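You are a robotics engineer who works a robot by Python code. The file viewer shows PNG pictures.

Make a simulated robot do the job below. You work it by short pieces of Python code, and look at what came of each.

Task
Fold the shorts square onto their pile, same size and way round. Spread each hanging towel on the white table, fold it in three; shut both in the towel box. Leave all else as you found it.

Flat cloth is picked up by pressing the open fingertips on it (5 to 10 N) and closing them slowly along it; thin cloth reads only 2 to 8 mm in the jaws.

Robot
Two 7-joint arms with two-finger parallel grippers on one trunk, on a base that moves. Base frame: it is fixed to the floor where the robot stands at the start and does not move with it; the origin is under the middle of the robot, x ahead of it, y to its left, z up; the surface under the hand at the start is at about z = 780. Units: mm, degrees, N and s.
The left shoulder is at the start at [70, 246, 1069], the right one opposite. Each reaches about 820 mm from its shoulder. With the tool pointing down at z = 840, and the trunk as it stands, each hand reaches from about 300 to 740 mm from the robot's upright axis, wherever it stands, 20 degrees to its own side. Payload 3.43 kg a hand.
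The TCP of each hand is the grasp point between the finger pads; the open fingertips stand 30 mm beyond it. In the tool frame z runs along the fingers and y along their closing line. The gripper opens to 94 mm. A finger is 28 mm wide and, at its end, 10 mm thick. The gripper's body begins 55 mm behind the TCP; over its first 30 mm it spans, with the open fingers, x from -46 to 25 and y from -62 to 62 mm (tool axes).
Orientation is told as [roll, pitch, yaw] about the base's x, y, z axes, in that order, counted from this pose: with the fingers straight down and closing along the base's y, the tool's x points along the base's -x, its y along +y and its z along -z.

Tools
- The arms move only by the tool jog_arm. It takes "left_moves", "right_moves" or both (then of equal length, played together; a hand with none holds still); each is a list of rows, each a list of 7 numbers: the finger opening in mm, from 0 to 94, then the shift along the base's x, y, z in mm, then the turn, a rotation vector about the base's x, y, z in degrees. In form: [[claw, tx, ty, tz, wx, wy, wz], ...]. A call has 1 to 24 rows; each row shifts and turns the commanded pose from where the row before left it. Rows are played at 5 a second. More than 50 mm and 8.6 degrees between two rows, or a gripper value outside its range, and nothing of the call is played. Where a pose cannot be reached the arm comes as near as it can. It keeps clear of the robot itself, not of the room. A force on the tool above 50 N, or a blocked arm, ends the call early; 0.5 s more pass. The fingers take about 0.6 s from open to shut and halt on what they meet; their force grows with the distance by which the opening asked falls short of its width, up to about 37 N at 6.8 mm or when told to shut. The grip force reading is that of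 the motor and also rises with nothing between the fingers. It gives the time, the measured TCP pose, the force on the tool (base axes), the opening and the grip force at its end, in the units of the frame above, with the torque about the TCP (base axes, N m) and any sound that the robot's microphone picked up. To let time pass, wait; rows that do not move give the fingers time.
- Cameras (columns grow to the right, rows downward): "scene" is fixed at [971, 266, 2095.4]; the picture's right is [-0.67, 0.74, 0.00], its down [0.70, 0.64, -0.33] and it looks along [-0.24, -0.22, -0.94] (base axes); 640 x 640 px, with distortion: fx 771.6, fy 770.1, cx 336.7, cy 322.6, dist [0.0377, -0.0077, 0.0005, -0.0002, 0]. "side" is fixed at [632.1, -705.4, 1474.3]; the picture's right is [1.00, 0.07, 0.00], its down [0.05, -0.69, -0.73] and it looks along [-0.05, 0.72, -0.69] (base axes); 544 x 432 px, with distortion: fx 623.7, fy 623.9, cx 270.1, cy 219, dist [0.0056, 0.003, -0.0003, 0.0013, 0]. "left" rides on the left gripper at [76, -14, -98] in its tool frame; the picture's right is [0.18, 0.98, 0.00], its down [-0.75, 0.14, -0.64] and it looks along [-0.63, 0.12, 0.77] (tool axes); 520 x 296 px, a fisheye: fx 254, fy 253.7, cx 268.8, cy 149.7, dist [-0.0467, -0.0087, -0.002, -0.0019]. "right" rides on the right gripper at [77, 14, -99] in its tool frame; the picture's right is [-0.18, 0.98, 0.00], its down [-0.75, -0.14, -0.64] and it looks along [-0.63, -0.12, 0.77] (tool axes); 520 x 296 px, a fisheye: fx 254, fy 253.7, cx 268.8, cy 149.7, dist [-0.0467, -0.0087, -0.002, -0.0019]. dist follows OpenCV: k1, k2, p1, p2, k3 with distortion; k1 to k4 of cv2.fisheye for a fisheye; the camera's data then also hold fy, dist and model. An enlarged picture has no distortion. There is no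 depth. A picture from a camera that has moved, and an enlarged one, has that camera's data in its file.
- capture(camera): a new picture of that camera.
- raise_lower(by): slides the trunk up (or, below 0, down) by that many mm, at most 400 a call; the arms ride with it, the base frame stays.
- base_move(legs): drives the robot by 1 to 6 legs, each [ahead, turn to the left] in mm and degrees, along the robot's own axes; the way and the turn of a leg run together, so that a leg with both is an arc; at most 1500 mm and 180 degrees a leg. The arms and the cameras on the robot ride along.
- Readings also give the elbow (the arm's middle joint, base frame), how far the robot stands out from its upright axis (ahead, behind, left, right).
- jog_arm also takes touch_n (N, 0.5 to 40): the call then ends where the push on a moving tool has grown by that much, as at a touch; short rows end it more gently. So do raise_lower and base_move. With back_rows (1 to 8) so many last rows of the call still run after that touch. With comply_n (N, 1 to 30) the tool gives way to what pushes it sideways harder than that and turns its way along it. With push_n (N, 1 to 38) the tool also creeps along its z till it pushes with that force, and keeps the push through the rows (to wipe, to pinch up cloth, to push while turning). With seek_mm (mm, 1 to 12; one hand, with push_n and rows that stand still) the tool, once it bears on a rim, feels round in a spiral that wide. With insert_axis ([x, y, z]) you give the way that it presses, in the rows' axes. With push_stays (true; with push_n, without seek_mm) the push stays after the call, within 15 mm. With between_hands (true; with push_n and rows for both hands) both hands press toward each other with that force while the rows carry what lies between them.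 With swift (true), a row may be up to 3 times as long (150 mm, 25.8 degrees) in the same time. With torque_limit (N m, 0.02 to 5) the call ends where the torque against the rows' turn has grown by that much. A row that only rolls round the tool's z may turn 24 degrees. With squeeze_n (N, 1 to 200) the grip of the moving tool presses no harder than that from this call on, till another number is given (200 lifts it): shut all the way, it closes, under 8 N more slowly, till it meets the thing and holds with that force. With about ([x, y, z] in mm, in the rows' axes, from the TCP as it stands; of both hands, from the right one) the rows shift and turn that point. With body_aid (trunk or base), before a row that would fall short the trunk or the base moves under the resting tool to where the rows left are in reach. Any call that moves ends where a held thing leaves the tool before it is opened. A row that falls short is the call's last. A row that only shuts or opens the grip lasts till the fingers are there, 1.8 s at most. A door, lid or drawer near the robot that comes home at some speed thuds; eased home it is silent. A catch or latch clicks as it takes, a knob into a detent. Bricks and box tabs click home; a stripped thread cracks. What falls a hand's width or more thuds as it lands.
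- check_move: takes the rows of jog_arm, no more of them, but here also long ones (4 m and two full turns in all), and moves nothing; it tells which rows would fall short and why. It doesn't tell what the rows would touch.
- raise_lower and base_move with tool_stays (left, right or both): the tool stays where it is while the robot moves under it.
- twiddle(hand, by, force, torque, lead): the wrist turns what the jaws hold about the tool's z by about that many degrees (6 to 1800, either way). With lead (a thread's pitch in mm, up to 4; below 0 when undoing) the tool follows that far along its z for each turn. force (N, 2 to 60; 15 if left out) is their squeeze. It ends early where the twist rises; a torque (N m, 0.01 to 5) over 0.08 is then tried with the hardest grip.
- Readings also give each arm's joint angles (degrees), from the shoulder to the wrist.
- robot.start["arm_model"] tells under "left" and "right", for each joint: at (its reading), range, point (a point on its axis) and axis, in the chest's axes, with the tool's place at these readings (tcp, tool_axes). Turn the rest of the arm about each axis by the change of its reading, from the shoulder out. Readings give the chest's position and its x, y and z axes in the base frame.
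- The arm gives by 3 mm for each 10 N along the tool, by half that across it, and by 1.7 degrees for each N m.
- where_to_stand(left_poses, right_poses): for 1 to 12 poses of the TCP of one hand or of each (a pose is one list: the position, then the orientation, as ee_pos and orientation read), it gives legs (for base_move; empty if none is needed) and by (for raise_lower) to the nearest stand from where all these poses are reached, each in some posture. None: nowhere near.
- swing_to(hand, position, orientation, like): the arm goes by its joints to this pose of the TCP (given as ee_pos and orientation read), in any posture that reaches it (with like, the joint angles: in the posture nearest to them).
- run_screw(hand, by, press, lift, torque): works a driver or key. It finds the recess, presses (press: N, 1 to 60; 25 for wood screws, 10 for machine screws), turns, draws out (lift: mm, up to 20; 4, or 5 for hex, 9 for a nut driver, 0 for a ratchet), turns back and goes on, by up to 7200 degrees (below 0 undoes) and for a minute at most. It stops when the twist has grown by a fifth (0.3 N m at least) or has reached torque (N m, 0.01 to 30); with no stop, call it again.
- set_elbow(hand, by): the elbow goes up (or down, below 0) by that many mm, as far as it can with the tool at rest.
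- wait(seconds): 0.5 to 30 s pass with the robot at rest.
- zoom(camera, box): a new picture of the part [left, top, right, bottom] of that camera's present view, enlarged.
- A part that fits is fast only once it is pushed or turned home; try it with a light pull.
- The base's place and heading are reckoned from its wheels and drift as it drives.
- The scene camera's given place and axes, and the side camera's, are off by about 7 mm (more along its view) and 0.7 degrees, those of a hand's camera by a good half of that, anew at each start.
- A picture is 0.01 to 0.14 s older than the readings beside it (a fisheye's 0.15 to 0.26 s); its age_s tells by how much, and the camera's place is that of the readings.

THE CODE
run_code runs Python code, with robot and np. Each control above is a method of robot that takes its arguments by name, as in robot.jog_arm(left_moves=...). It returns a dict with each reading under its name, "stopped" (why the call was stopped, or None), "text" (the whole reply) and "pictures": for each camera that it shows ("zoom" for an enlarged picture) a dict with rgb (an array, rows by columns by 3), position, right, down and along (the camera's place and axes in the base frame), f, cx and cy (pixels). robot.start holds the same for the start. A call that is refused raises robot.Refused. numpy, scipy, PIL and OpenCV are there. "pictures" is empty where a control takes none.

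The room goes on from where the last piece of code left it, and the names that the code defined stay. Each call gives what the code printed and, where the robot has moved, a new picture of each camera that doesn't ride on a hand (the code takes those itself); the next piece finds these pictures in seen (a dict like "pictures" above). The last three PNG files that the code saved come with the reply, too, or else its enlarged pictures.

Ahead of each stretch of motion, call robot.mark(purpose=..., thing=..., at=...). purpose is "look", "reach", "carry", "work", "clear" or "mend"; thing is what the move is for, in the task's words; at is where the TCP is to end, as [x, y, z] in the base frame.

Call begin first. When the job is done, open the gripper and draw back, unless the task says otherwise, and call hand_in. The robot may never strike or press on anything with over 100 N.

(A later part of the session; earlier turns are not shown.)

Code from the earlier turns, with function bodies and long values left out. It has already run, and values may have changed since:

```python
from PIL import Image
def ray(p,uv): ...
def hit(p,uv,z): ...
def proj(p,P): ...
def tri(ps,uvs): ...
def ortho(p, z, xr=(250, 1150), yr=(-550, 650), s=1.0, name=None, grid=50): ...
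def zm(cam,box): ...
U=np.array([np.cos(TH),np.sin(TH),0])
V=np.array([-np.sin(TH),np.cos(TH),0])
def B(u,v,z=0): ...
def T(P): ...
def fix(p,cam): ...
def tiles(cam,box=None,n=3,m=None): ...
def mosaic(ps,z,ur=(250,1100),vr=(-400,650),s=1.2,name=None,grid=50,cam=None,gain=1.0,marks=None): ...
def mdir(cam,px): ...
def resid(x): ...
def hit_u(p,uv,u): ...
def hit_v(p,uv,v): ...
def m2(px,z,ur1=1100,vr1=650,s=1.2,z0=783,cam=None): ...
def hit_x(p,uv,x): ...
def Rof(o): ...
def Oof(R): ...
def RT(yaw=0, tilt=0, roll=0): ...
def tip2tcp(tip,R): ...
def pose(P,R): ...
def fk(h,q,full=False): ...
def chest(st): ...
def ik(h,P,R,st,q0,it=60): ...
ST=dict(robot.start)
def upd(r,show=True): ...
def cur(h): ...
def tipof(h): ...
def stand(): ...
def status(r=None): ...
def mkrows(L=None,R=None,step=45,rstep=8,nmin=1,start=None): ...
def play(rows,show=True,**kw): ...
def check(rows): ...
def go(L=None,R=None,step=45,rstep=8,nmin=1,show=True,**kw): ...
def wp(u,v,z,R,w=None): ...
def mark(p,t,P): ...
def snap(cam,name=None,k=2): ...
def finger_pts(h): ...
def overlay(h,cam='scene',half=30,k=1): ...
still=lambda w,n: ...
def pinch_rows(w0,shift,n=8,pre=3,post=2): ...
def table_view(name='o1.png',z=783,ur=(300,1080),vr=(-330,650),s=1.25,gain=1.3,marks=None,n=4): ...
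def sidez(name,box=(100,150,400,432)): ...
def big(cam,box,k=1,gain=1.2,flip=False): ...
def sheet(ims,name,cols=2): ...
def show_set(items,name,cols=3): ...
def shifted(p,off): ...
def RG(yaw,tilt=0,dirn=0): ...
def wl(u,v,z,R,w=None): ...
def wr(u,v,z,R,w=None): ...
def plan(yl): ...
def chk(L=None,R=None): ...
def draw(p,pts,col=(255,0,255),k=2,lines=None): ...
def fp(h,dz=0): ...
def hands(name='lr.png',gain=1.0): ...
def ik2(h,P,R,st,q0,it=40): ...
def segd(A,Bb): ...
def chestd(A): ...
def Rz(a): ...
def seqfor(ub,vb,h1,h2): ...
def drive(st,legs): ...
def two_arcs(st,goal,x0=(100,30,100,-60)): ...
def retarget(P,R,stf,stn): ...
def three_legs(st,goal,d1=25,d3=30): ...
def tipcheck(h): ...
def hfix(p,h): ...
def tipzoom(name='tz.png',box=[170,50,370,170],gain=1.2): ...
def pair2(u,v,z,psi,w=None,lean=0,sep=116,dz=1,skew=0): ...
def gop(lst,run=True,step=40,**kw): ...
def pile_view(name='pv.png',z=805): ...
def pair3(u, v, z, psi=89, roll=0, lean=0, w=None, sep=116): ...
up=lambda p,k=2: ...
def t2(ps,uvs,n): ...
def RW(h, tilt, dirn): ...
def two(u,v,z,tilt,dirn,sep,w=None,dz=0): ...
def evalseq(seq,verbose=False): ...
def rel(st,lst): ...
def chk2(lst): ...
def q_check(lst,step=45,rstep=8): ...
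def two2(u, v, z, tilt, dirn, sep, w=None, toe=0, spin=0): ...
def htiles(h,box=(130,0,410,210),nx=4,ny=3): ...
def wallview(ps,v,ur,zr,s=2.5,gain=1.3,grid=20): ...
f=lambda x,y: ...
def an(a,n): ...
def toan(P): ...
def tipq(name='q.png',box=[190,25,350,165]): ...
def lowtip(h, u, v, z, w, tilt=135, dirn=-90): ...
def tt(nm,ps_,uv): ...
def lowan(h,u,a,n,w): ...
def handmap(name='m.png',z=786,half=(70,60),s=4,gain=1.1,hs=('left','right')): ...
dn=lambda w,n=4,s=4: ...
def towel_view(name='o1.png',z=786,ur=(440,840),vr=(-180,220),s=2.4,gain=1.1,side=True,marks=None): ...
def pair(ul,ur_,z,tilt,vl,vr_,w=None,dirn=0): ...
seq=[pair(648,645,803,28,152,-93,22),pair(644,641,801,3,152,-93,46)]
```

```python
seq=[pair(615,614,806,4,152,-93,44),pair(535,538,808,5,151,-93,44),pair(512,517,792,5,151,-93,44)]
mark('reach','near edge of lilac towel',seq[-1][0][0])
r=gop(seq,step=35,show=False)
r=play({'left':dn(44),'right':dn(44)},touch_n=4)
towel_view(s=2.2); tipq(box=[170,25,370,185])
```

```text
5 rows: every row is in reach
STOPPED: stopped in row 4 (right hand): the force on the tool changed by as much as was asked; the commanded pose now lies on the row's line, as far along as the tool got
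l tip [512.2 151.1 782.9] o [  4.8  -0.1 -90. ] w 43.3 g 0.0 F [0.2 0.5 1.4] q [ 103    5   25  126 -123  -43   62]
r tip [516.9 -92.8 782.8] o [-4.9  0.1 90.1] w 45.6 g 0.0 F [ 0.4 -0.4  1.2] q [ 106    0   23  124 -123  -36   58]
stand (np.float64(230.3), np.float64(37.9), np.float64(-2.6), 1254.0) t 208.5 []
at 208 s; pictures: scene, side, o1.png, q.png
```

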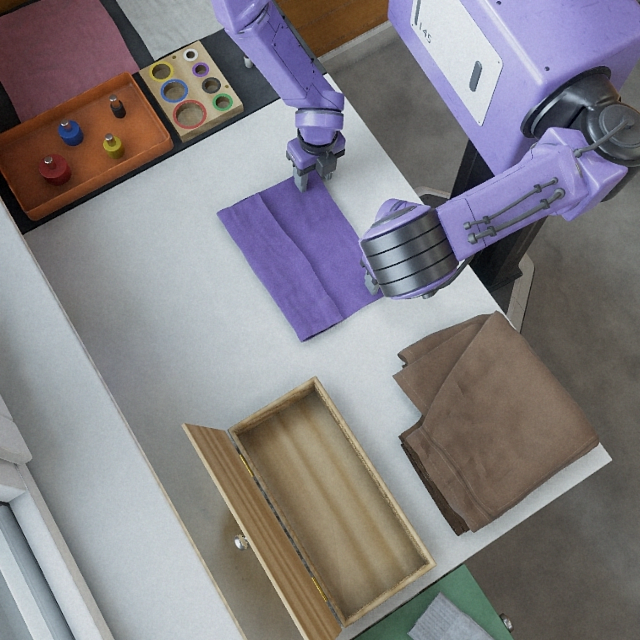

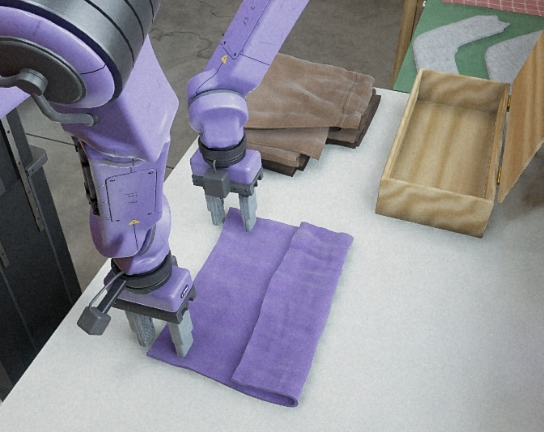

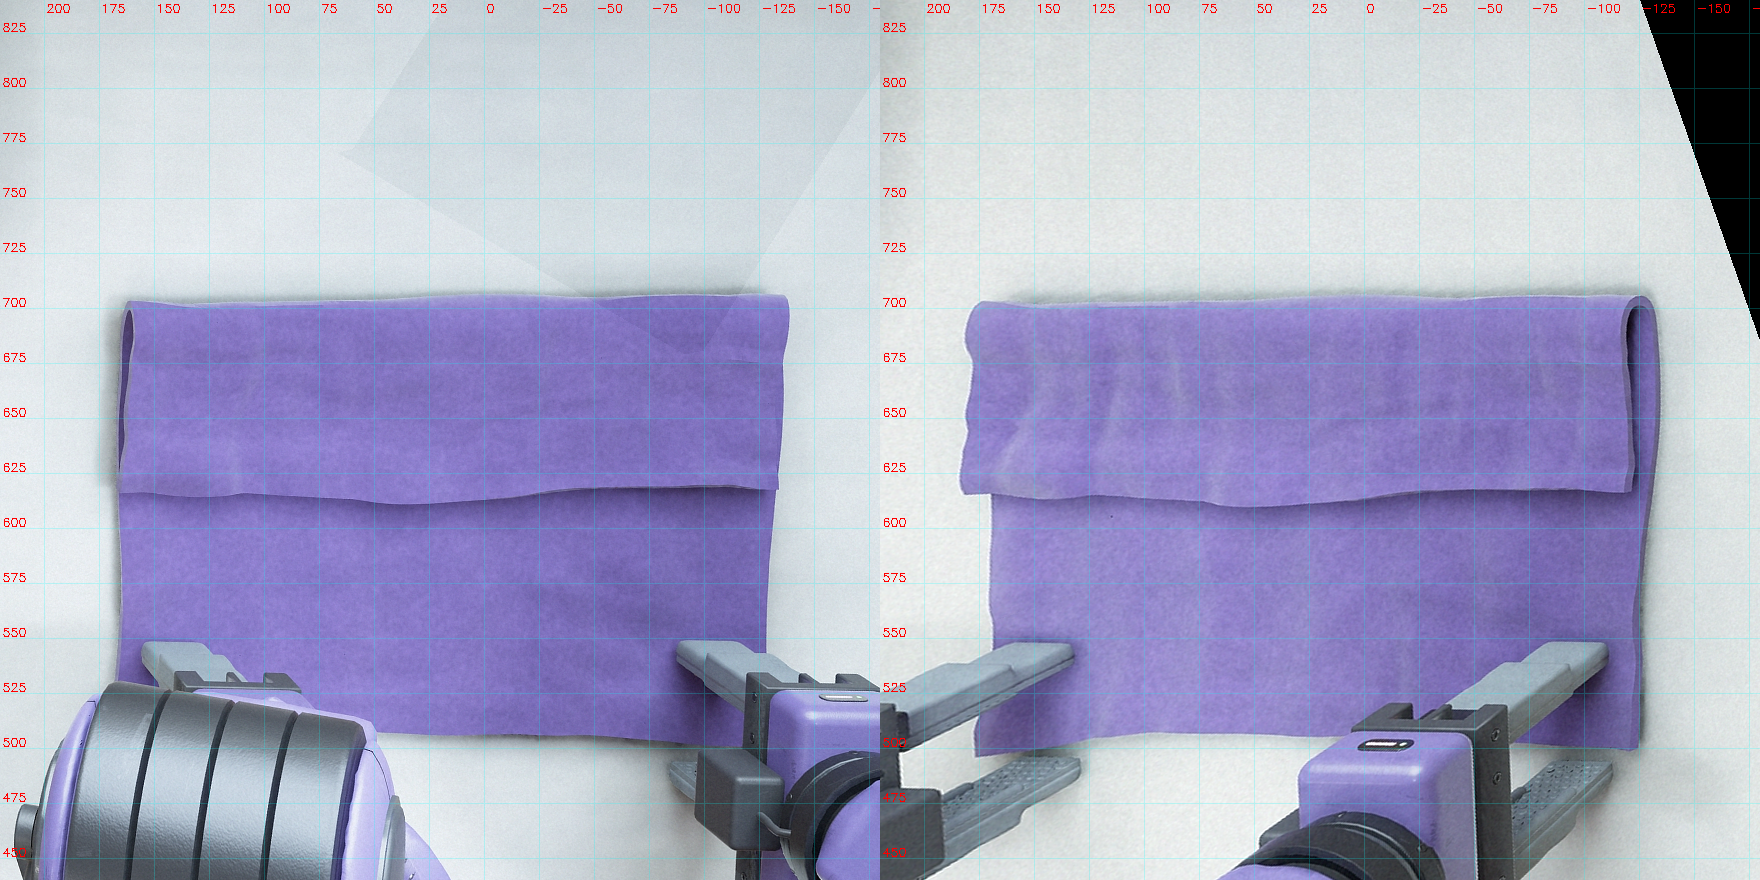

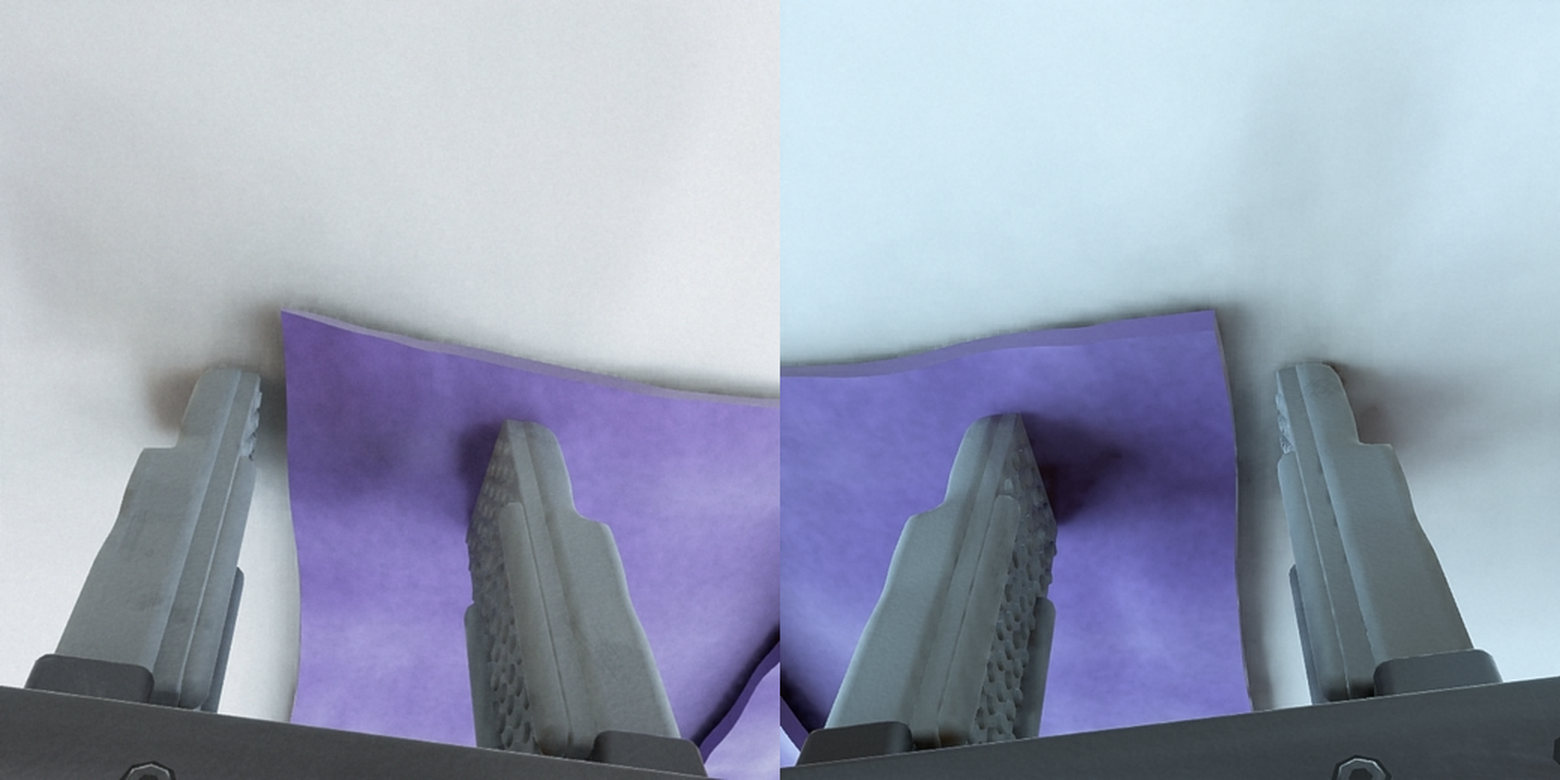

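```python
mark('reach','near edge of lilac towel',cur('left')[0]+B(20,0,0))
pr_=pinch_rows(44,B(20,0,0),n=7,pre=2,post=2)
r=play({'left':pr_,'right':pr_},push_n=7)
tipq('q2.png',box=[170,25,370,185])
if min(ST['left_width'],ST['right_width'])>4:
    seq=[pair(552,557,818,-3,151,-93,0),pair(600,605,848,-14,151,-93,0),pair(645,650,830,-26,151,-93,0),pair(665,670,808,-32,151,-93,0)]
    mark('work','fold near third of lilac towel',seq[-1][0][0])
    r=gop(seq,step=24)
    towel_view(s=2.2); tipq(box=[150,0,390,200])
```

```text
l tip [530.2 151.2 783.6] o [  4.9  -0.1 -90. ] w 7.8 g 13.8 F [-1.9  0.2  7. ] q [ 104    5   24  124 -121  -39   58]
r tip [536.  -92.2 783.4] o [-5.1  0.  90. ] w 6.3 g 4.1 F [-2.2  0.2  6.3] q [ 107   -1   22  121 -120  -32   54]
stand (np.float64(228.9), np.float64(37.9), np.float64(-2.6), 1254.2) t 211.0 []
10 rows: every row is in reach
l tip [666.7 150.3 806.5] o [-32.   -0.1 -90. ] w 5.9 g 6.4 F [ 1.2 -0.2 -0.5] q [ 89  12  39  67 -17 -81 -34]
r tip [670.6 -93.7 806.2] o [32.1  0.2 90. ] w 6.3 g 3.7 F [-1.5  1.  -0.2] q [ 87   5  38  58 -14 -87 -36]
stand (np.float64(230.3), np.float64(37.6), np.float64(-2.6), 1254.1) t 213.7 []
at 214 s; pictures: scene, side, q2.png, o1.png, q.png
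```

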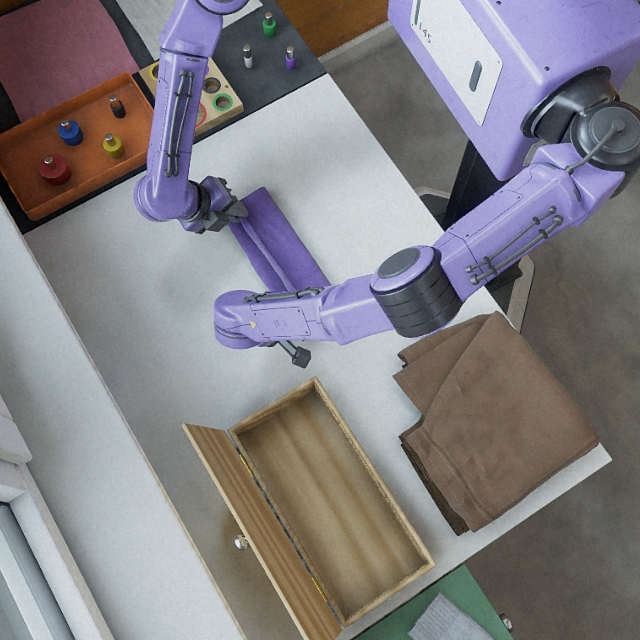

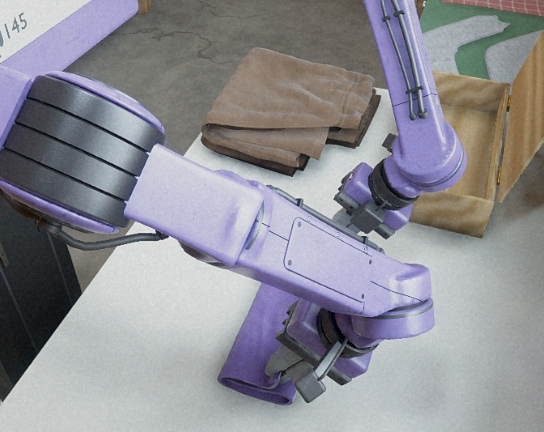

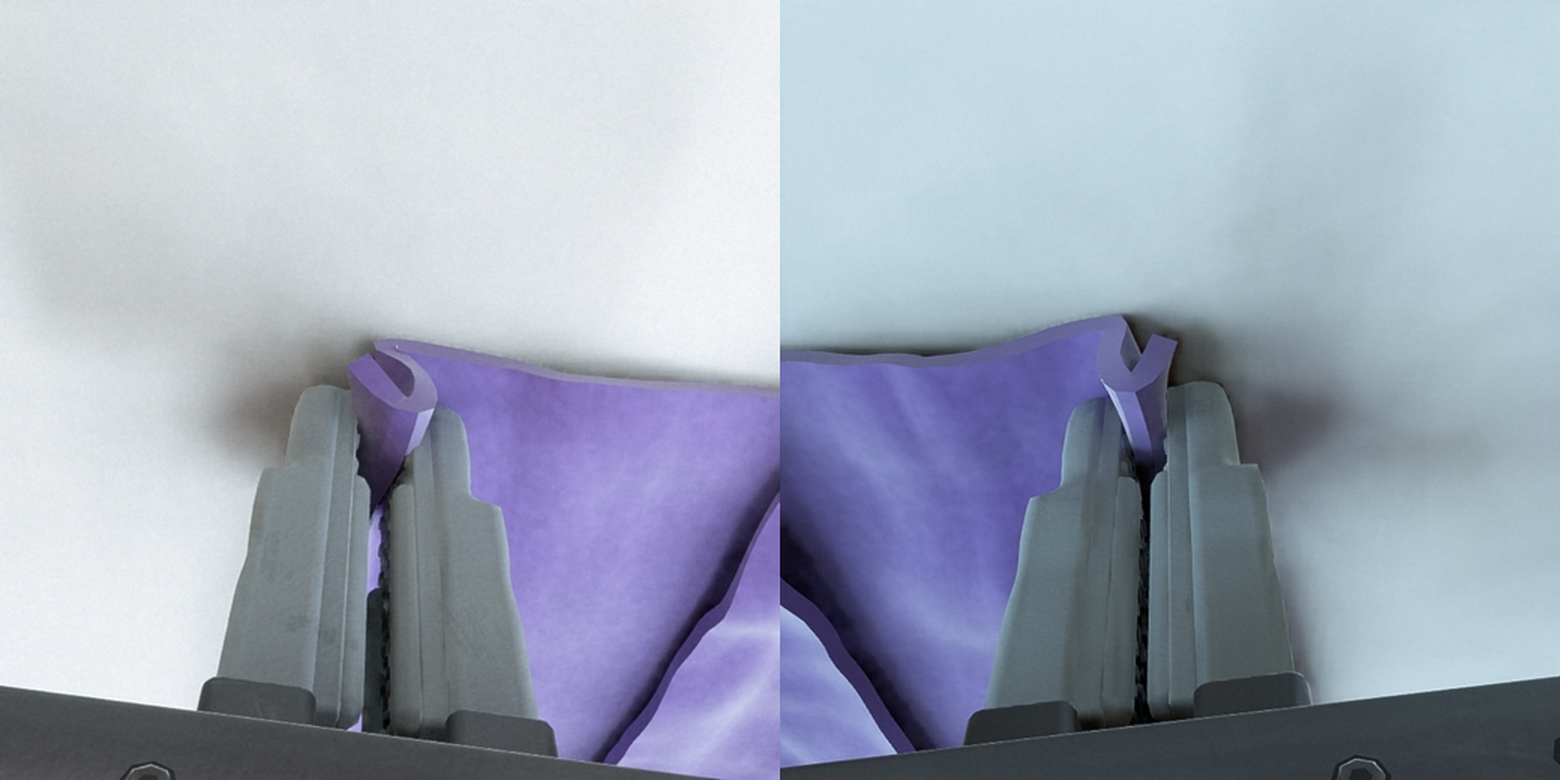

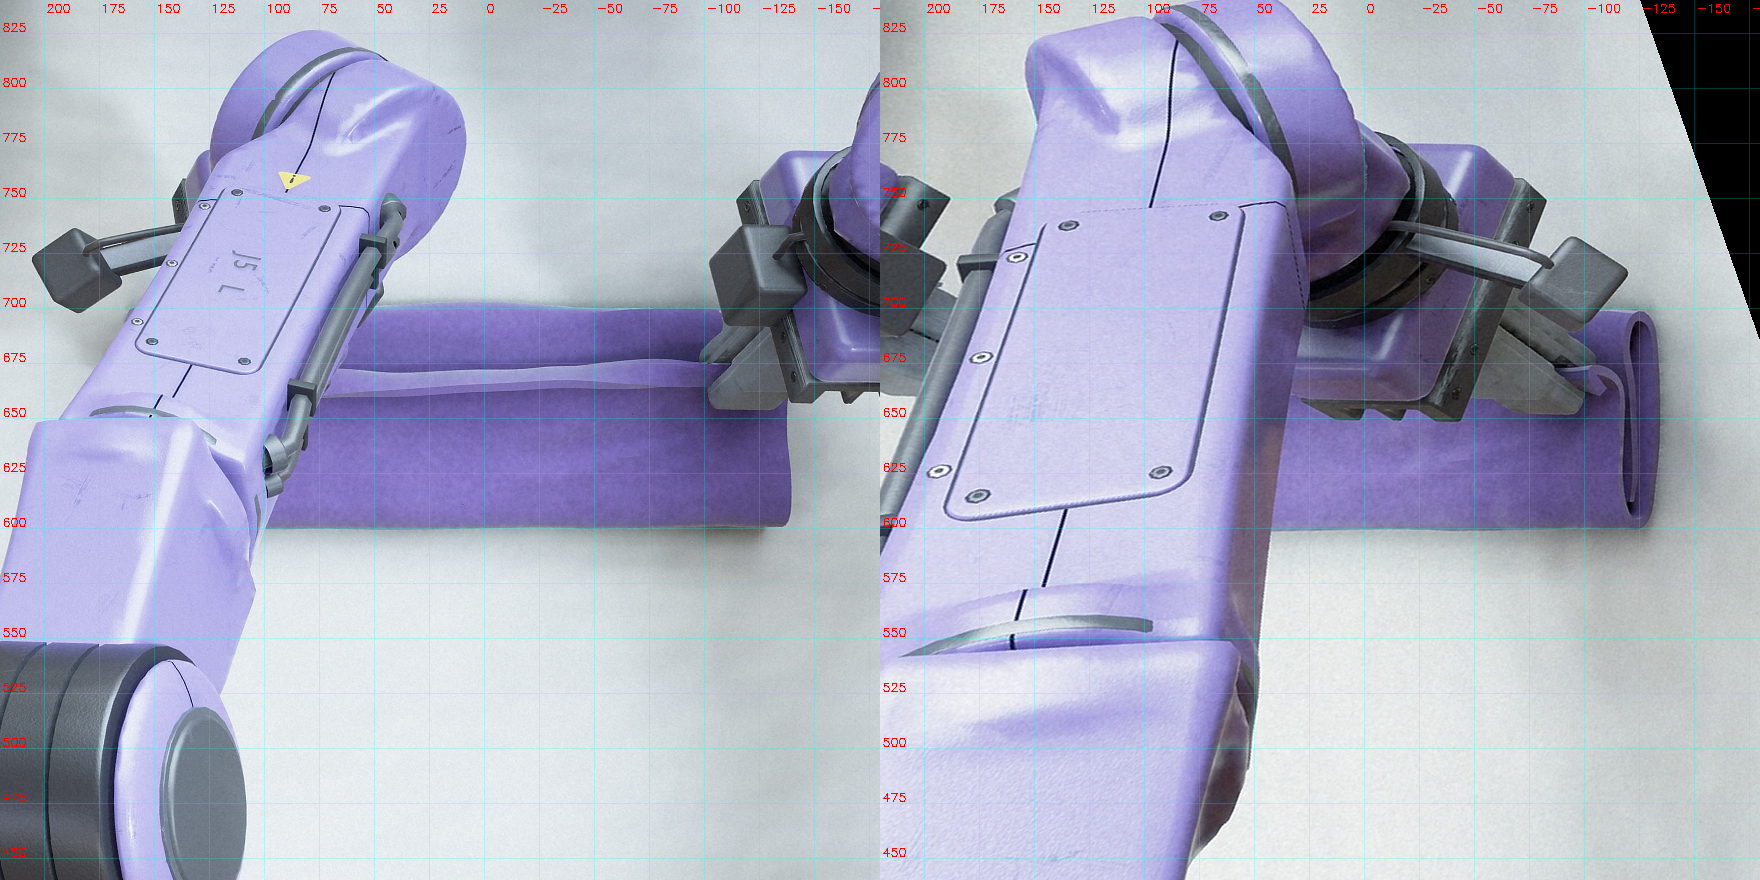

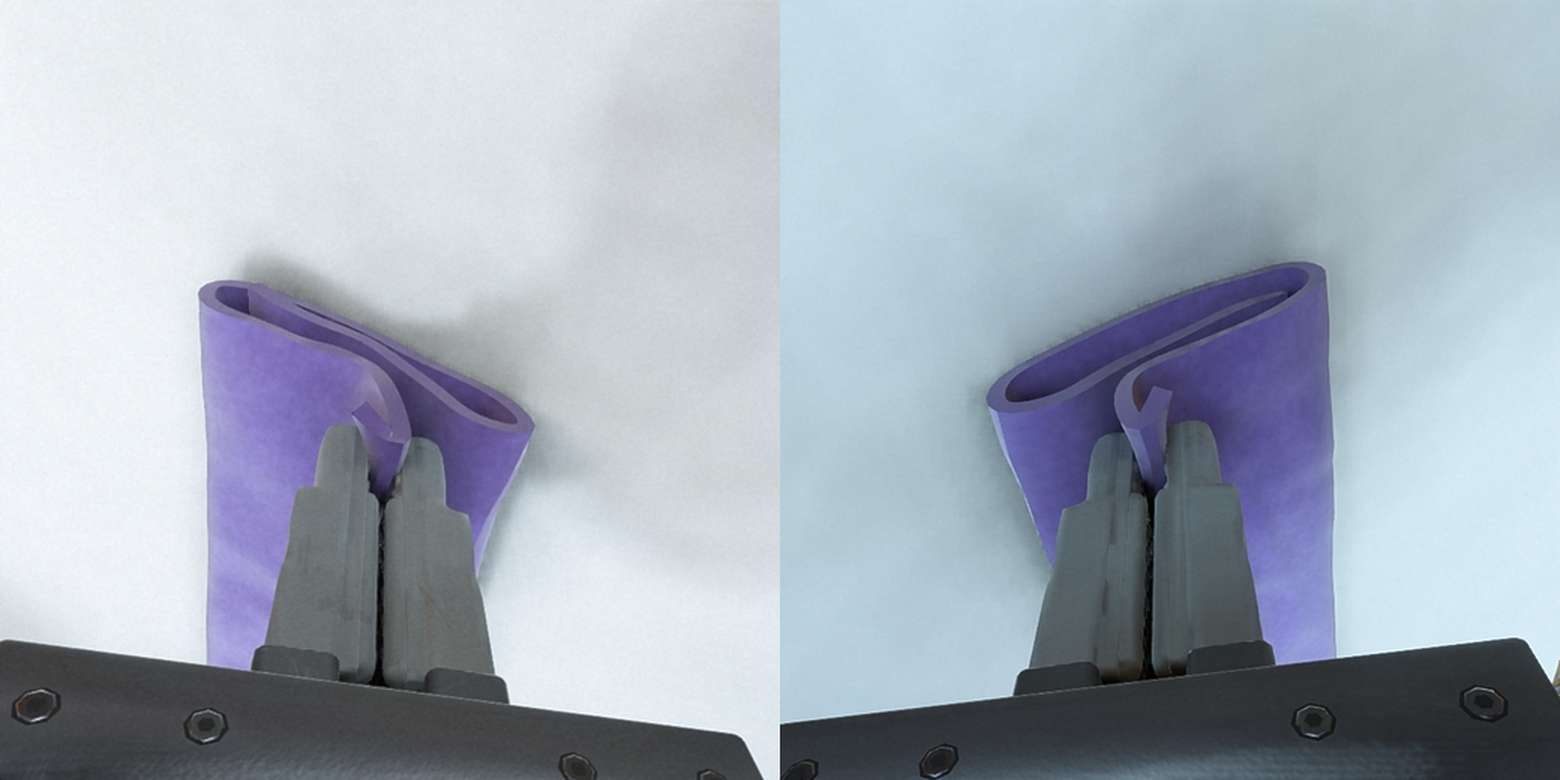

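```python
def ends(u,v,z,half,tilt,w,yaw=0,du=0):
    d=Rz(yaw)@V; c=B(u,v,z); out=[]
    for s in (1,-1):
        R=RG(yaw,tilt,yaw-90*s); out.append((tip2tcp(c+s*d*half+s*du*U,R),R,w))
    return tuple(out)
seq=[pair(672,676,809,-22,151,-93,24),pair(682,686,811,-6,151,-93,48),(wp(690,153,836,RG(-72,0,0),52),wp(694,-96,836,RG(72,0,0),52))]
hov=ends(650,26,835,131,9,52,du=-2)
mark('clear','lilac towel',hov[0][0])
rows=mkrows([a for a,b in seq],[b for a,b in seq],step=25)
rows2=mkrows([hov[0]],[hov[1]],step=25,start={'left':seq[-1][0][:2],'right':seq[-1][1][:2]})
for h in rows: rows[h]+=[[52.]+x[1:] for x in rows2[h]]
if 'every row' in check(rows):
    r=play(rows); towel_view(s=2.2,z=795); handmap(z=792,half=(80,70),s=3.5)
```

```text
17 rows: every row is in reach
l tip [648.7 158.1 834.8] o [-9.1 -0.1  0.2] w 50.5 g 0.1 F [ 0.3 -0.2  0. ] q [119   2  13 112 -26 -10  37]
r tip [ 653.5 -105.6  834.5] o [ 9.2 -0.2  0.1] w 50.9 g 0.0 F [1.3 0.4 0.4] q [118   1  15 107 -18 -14  28]
stand (np.float64(230.8), np.float64(37.8), np.float64(-2.6), 1253.5) t 217.8 []
at 218 s; pictures: scene, side, o1.png, m.png
```

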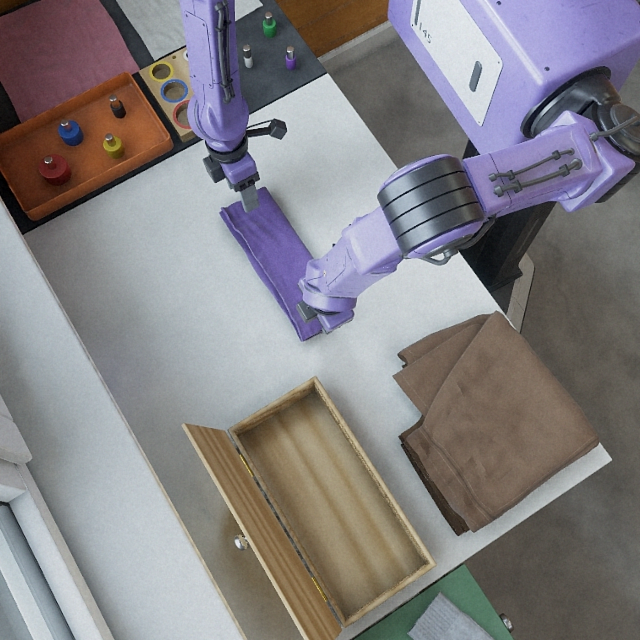

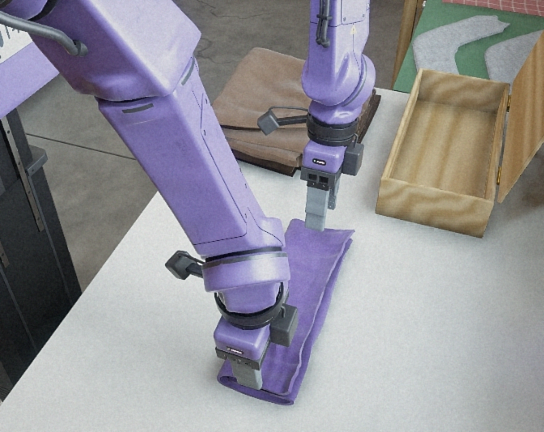

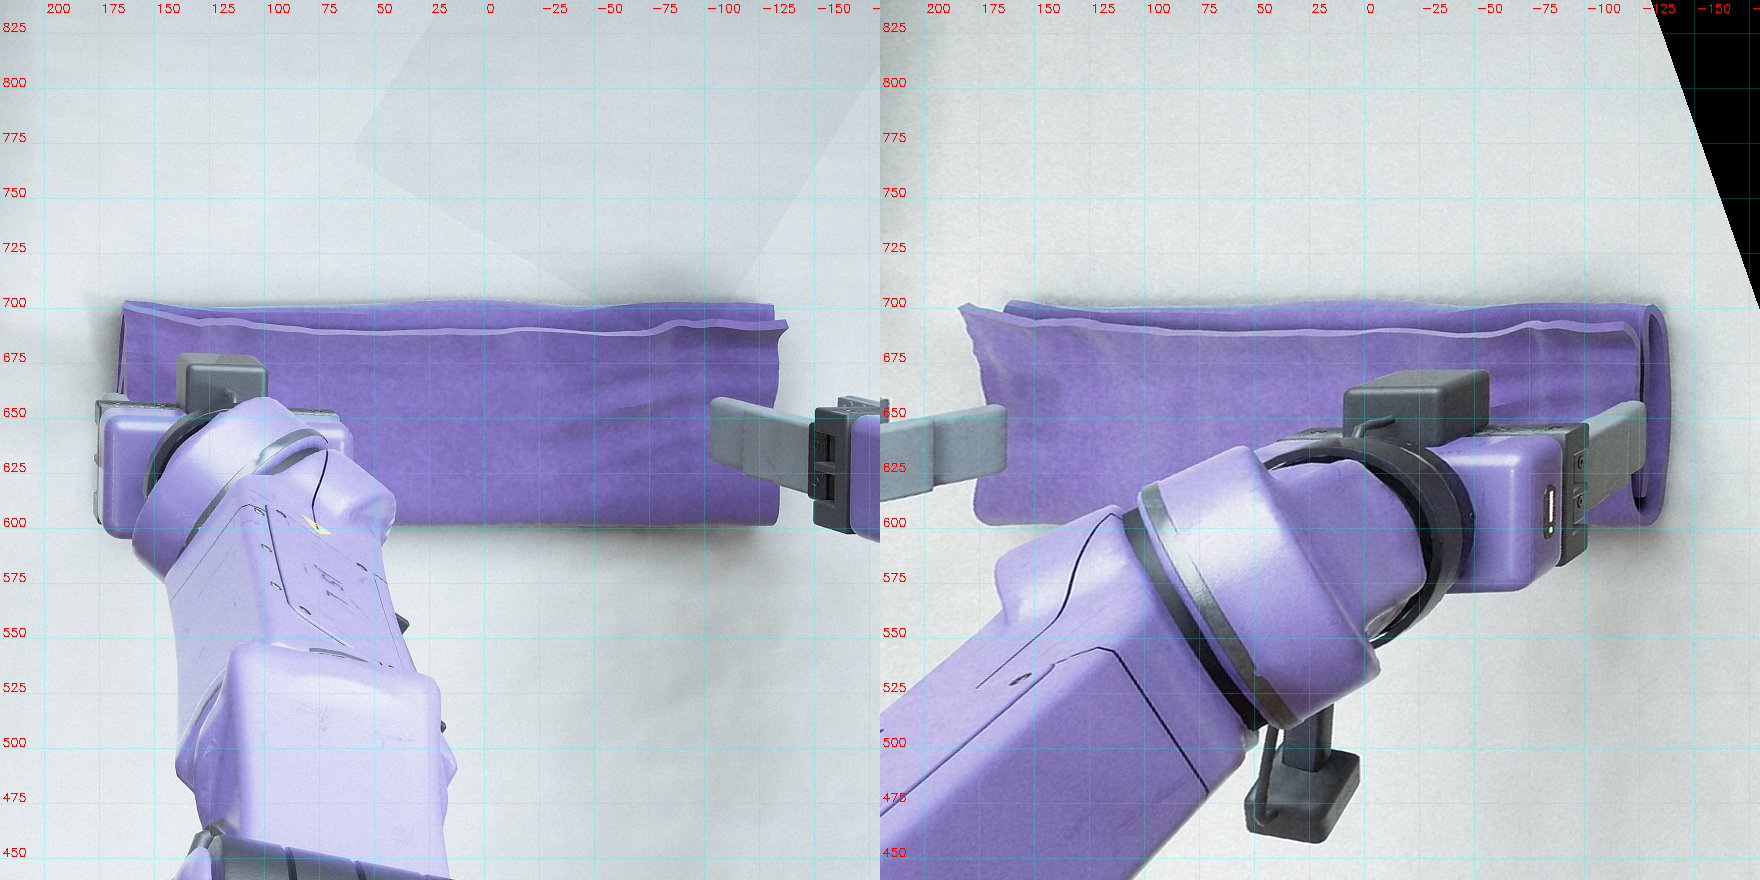

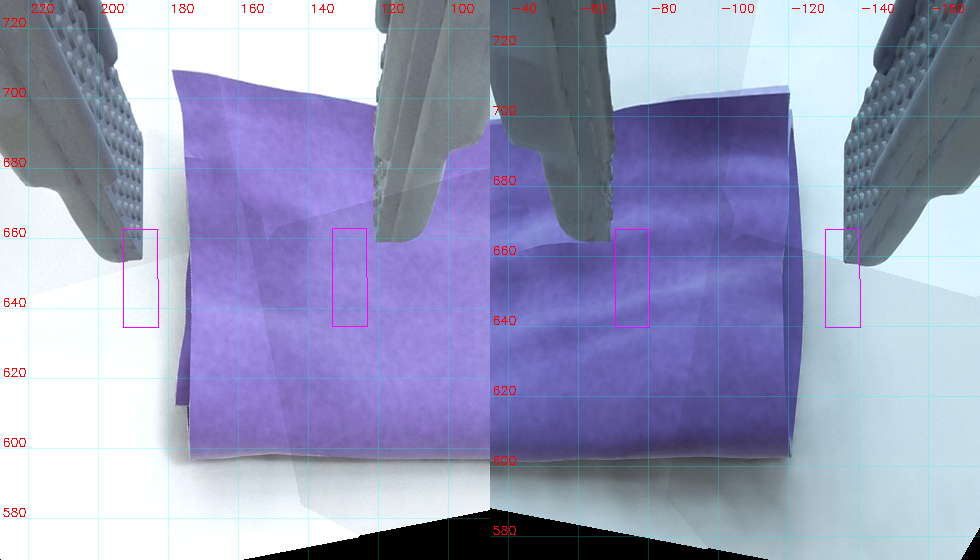

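```python
sidez('sd0.png',box=(200,200,400,420)); pl,pr=hands()
p0=fix(snap('scene'),'scene');p1=fix(snap('side'),'side')
for nm,a,b in (('L top corner',B(701,164,795),B(701,184,795)),('R top corner',B(693,-137,795),B(692,-122,795))):
    X,e=tri([p0,p1],[proj(p0,a),proj(p1,b)]); print(nm,T(X).round(1),e)
```

```text
L top corner [703.  168.1 810.4] [0.2, 0.2]
R top corner [ 694.4 -130.1  808.9] [0.3, 0.3]
at 218 s; pictures: sd0.png, lr.png
```

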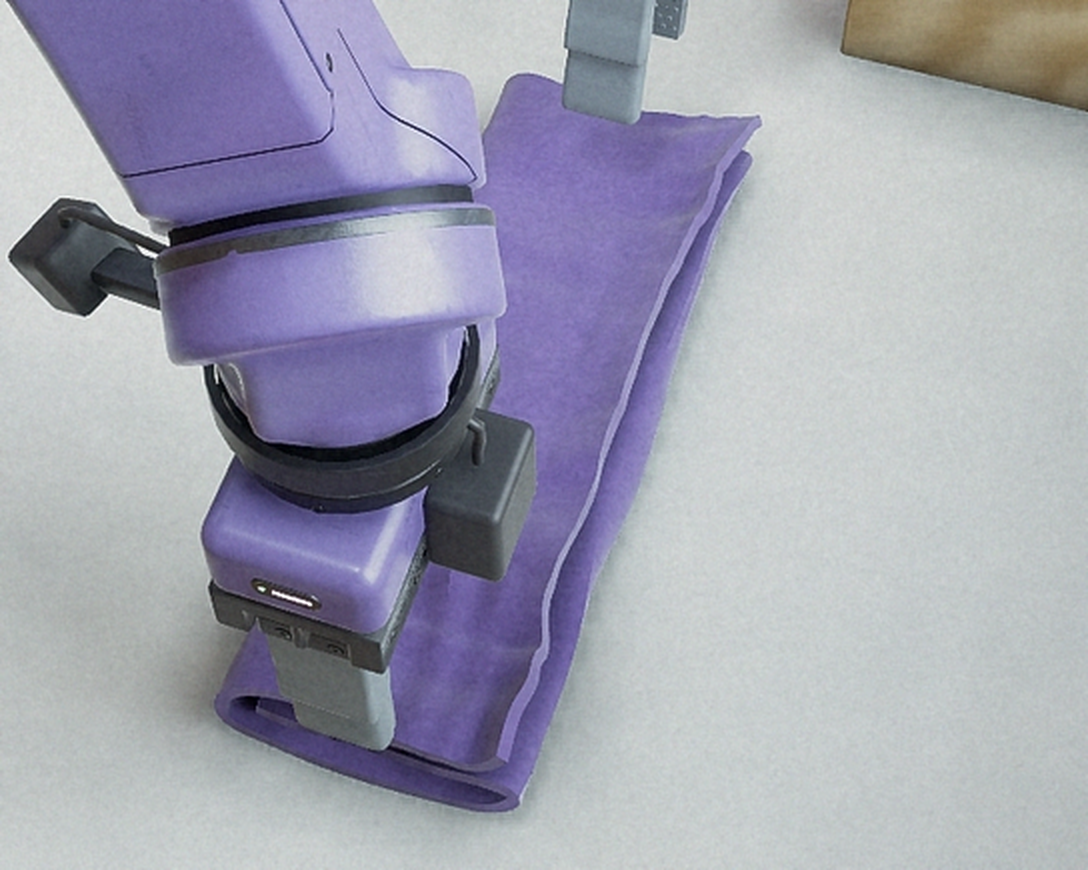

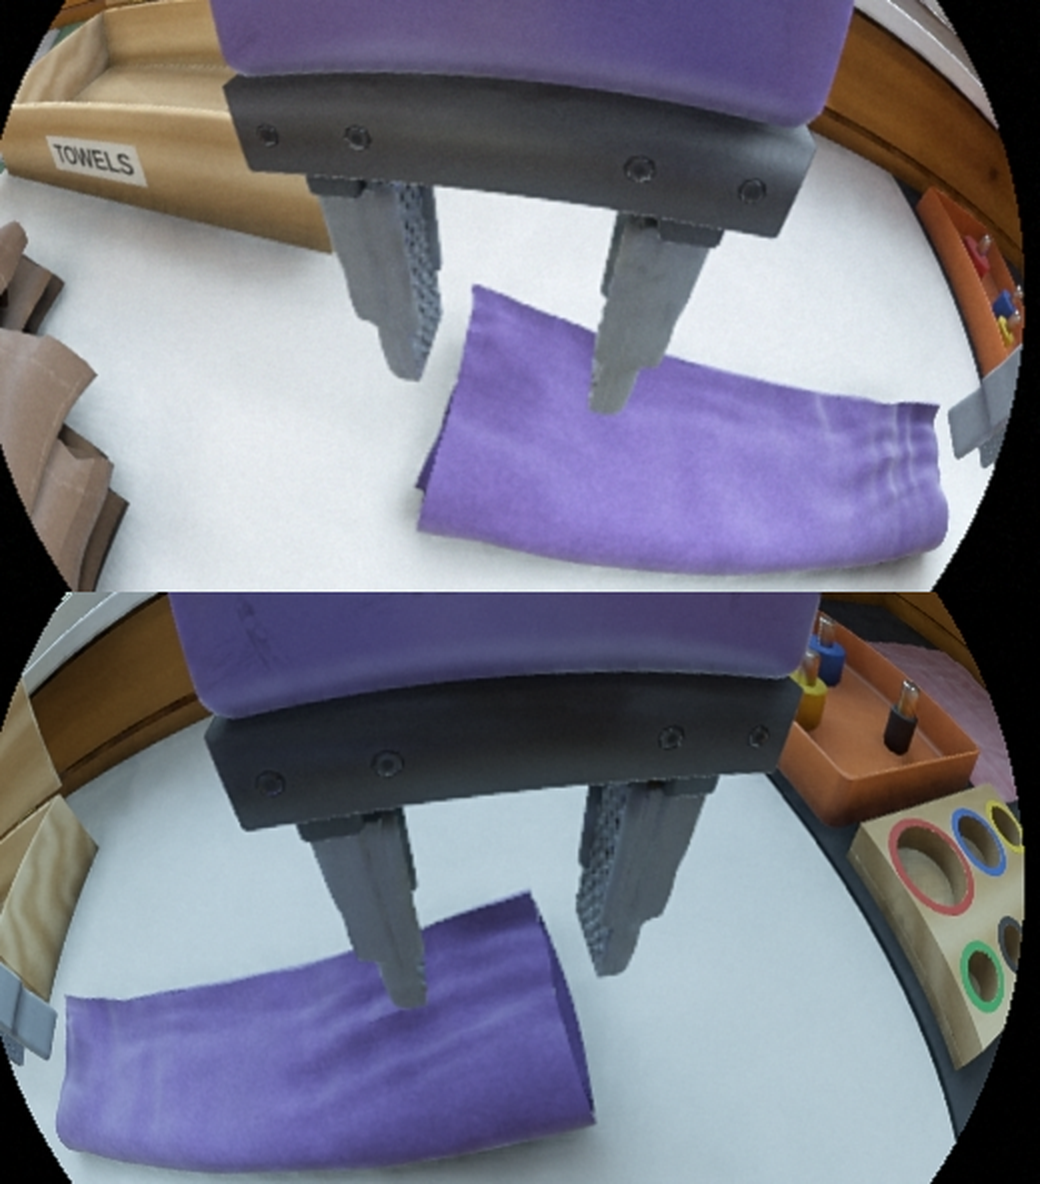

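```python
g=ends(651,25.5,796,131.5,9,52,du=-2)
mark('reach','folded lilac towel',g[0][0])
r=gop([g],step=20,show=False)
r=play({'left':dn(52,5),'right':dn(52,5)},touch_n=4)
tipq('q2.png',box=[150,0,390,200])
r=play({'left':pinch_rows(52,B(0,-17,0),n=8,pre=3,post=2),'right':pinch_rows(52,B(0,17,0),n=8,pre=3,post=2)},push_n=8)
tipq(box=[150,0,390,200]); sidez('sd0.png',box=(200,200,400,420))
```

```text
2 rows: every row is in reach
STOPPED: stopped in row 5 (left hand): the force on the tool changed by as much as was asked; the commanded pose now lies on the row's line, as far along as the tool got
l tip [649.  156.5 786.4] o [-9.2  0.   0. ] w 50.5 g 0.0 F [0.1 0.7 2.3] q [110   1  12 105 -26  -6  35]
r tip [ 651.8 -105.8  786.2] o [8.8 0.1 0.1] w 50.9 g 0.1 F [1.1 0.  3.4] q [109  -1  13 100 -19 -11  27]
stand (np.float64(230.2), np.float64(37.9), np.float64(-2.6), 1253.3) t 220.4 []
l tip [647.3 141.  788.6] o [-8.8 -0.1  0.1] w 10.1 g 34.0 F [-1.   2.7 10.1] q [110  -2  13 104 -24  -7  37]
r tip [652.8 -89.1 790.7] o [ 8.8 -0.6 -0.2] w 8.9 g 36.6 F [ 2.  -1.7 11.4] q [110  -4  14 100 -18 -11  28]
stand (np.float64(228.3), np.float64(38.3), np.float64(-2.6), 1253.5) t 223.3 []
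at 223 s; pictures: scene, side, q2.png, q.png, sd0.png
```

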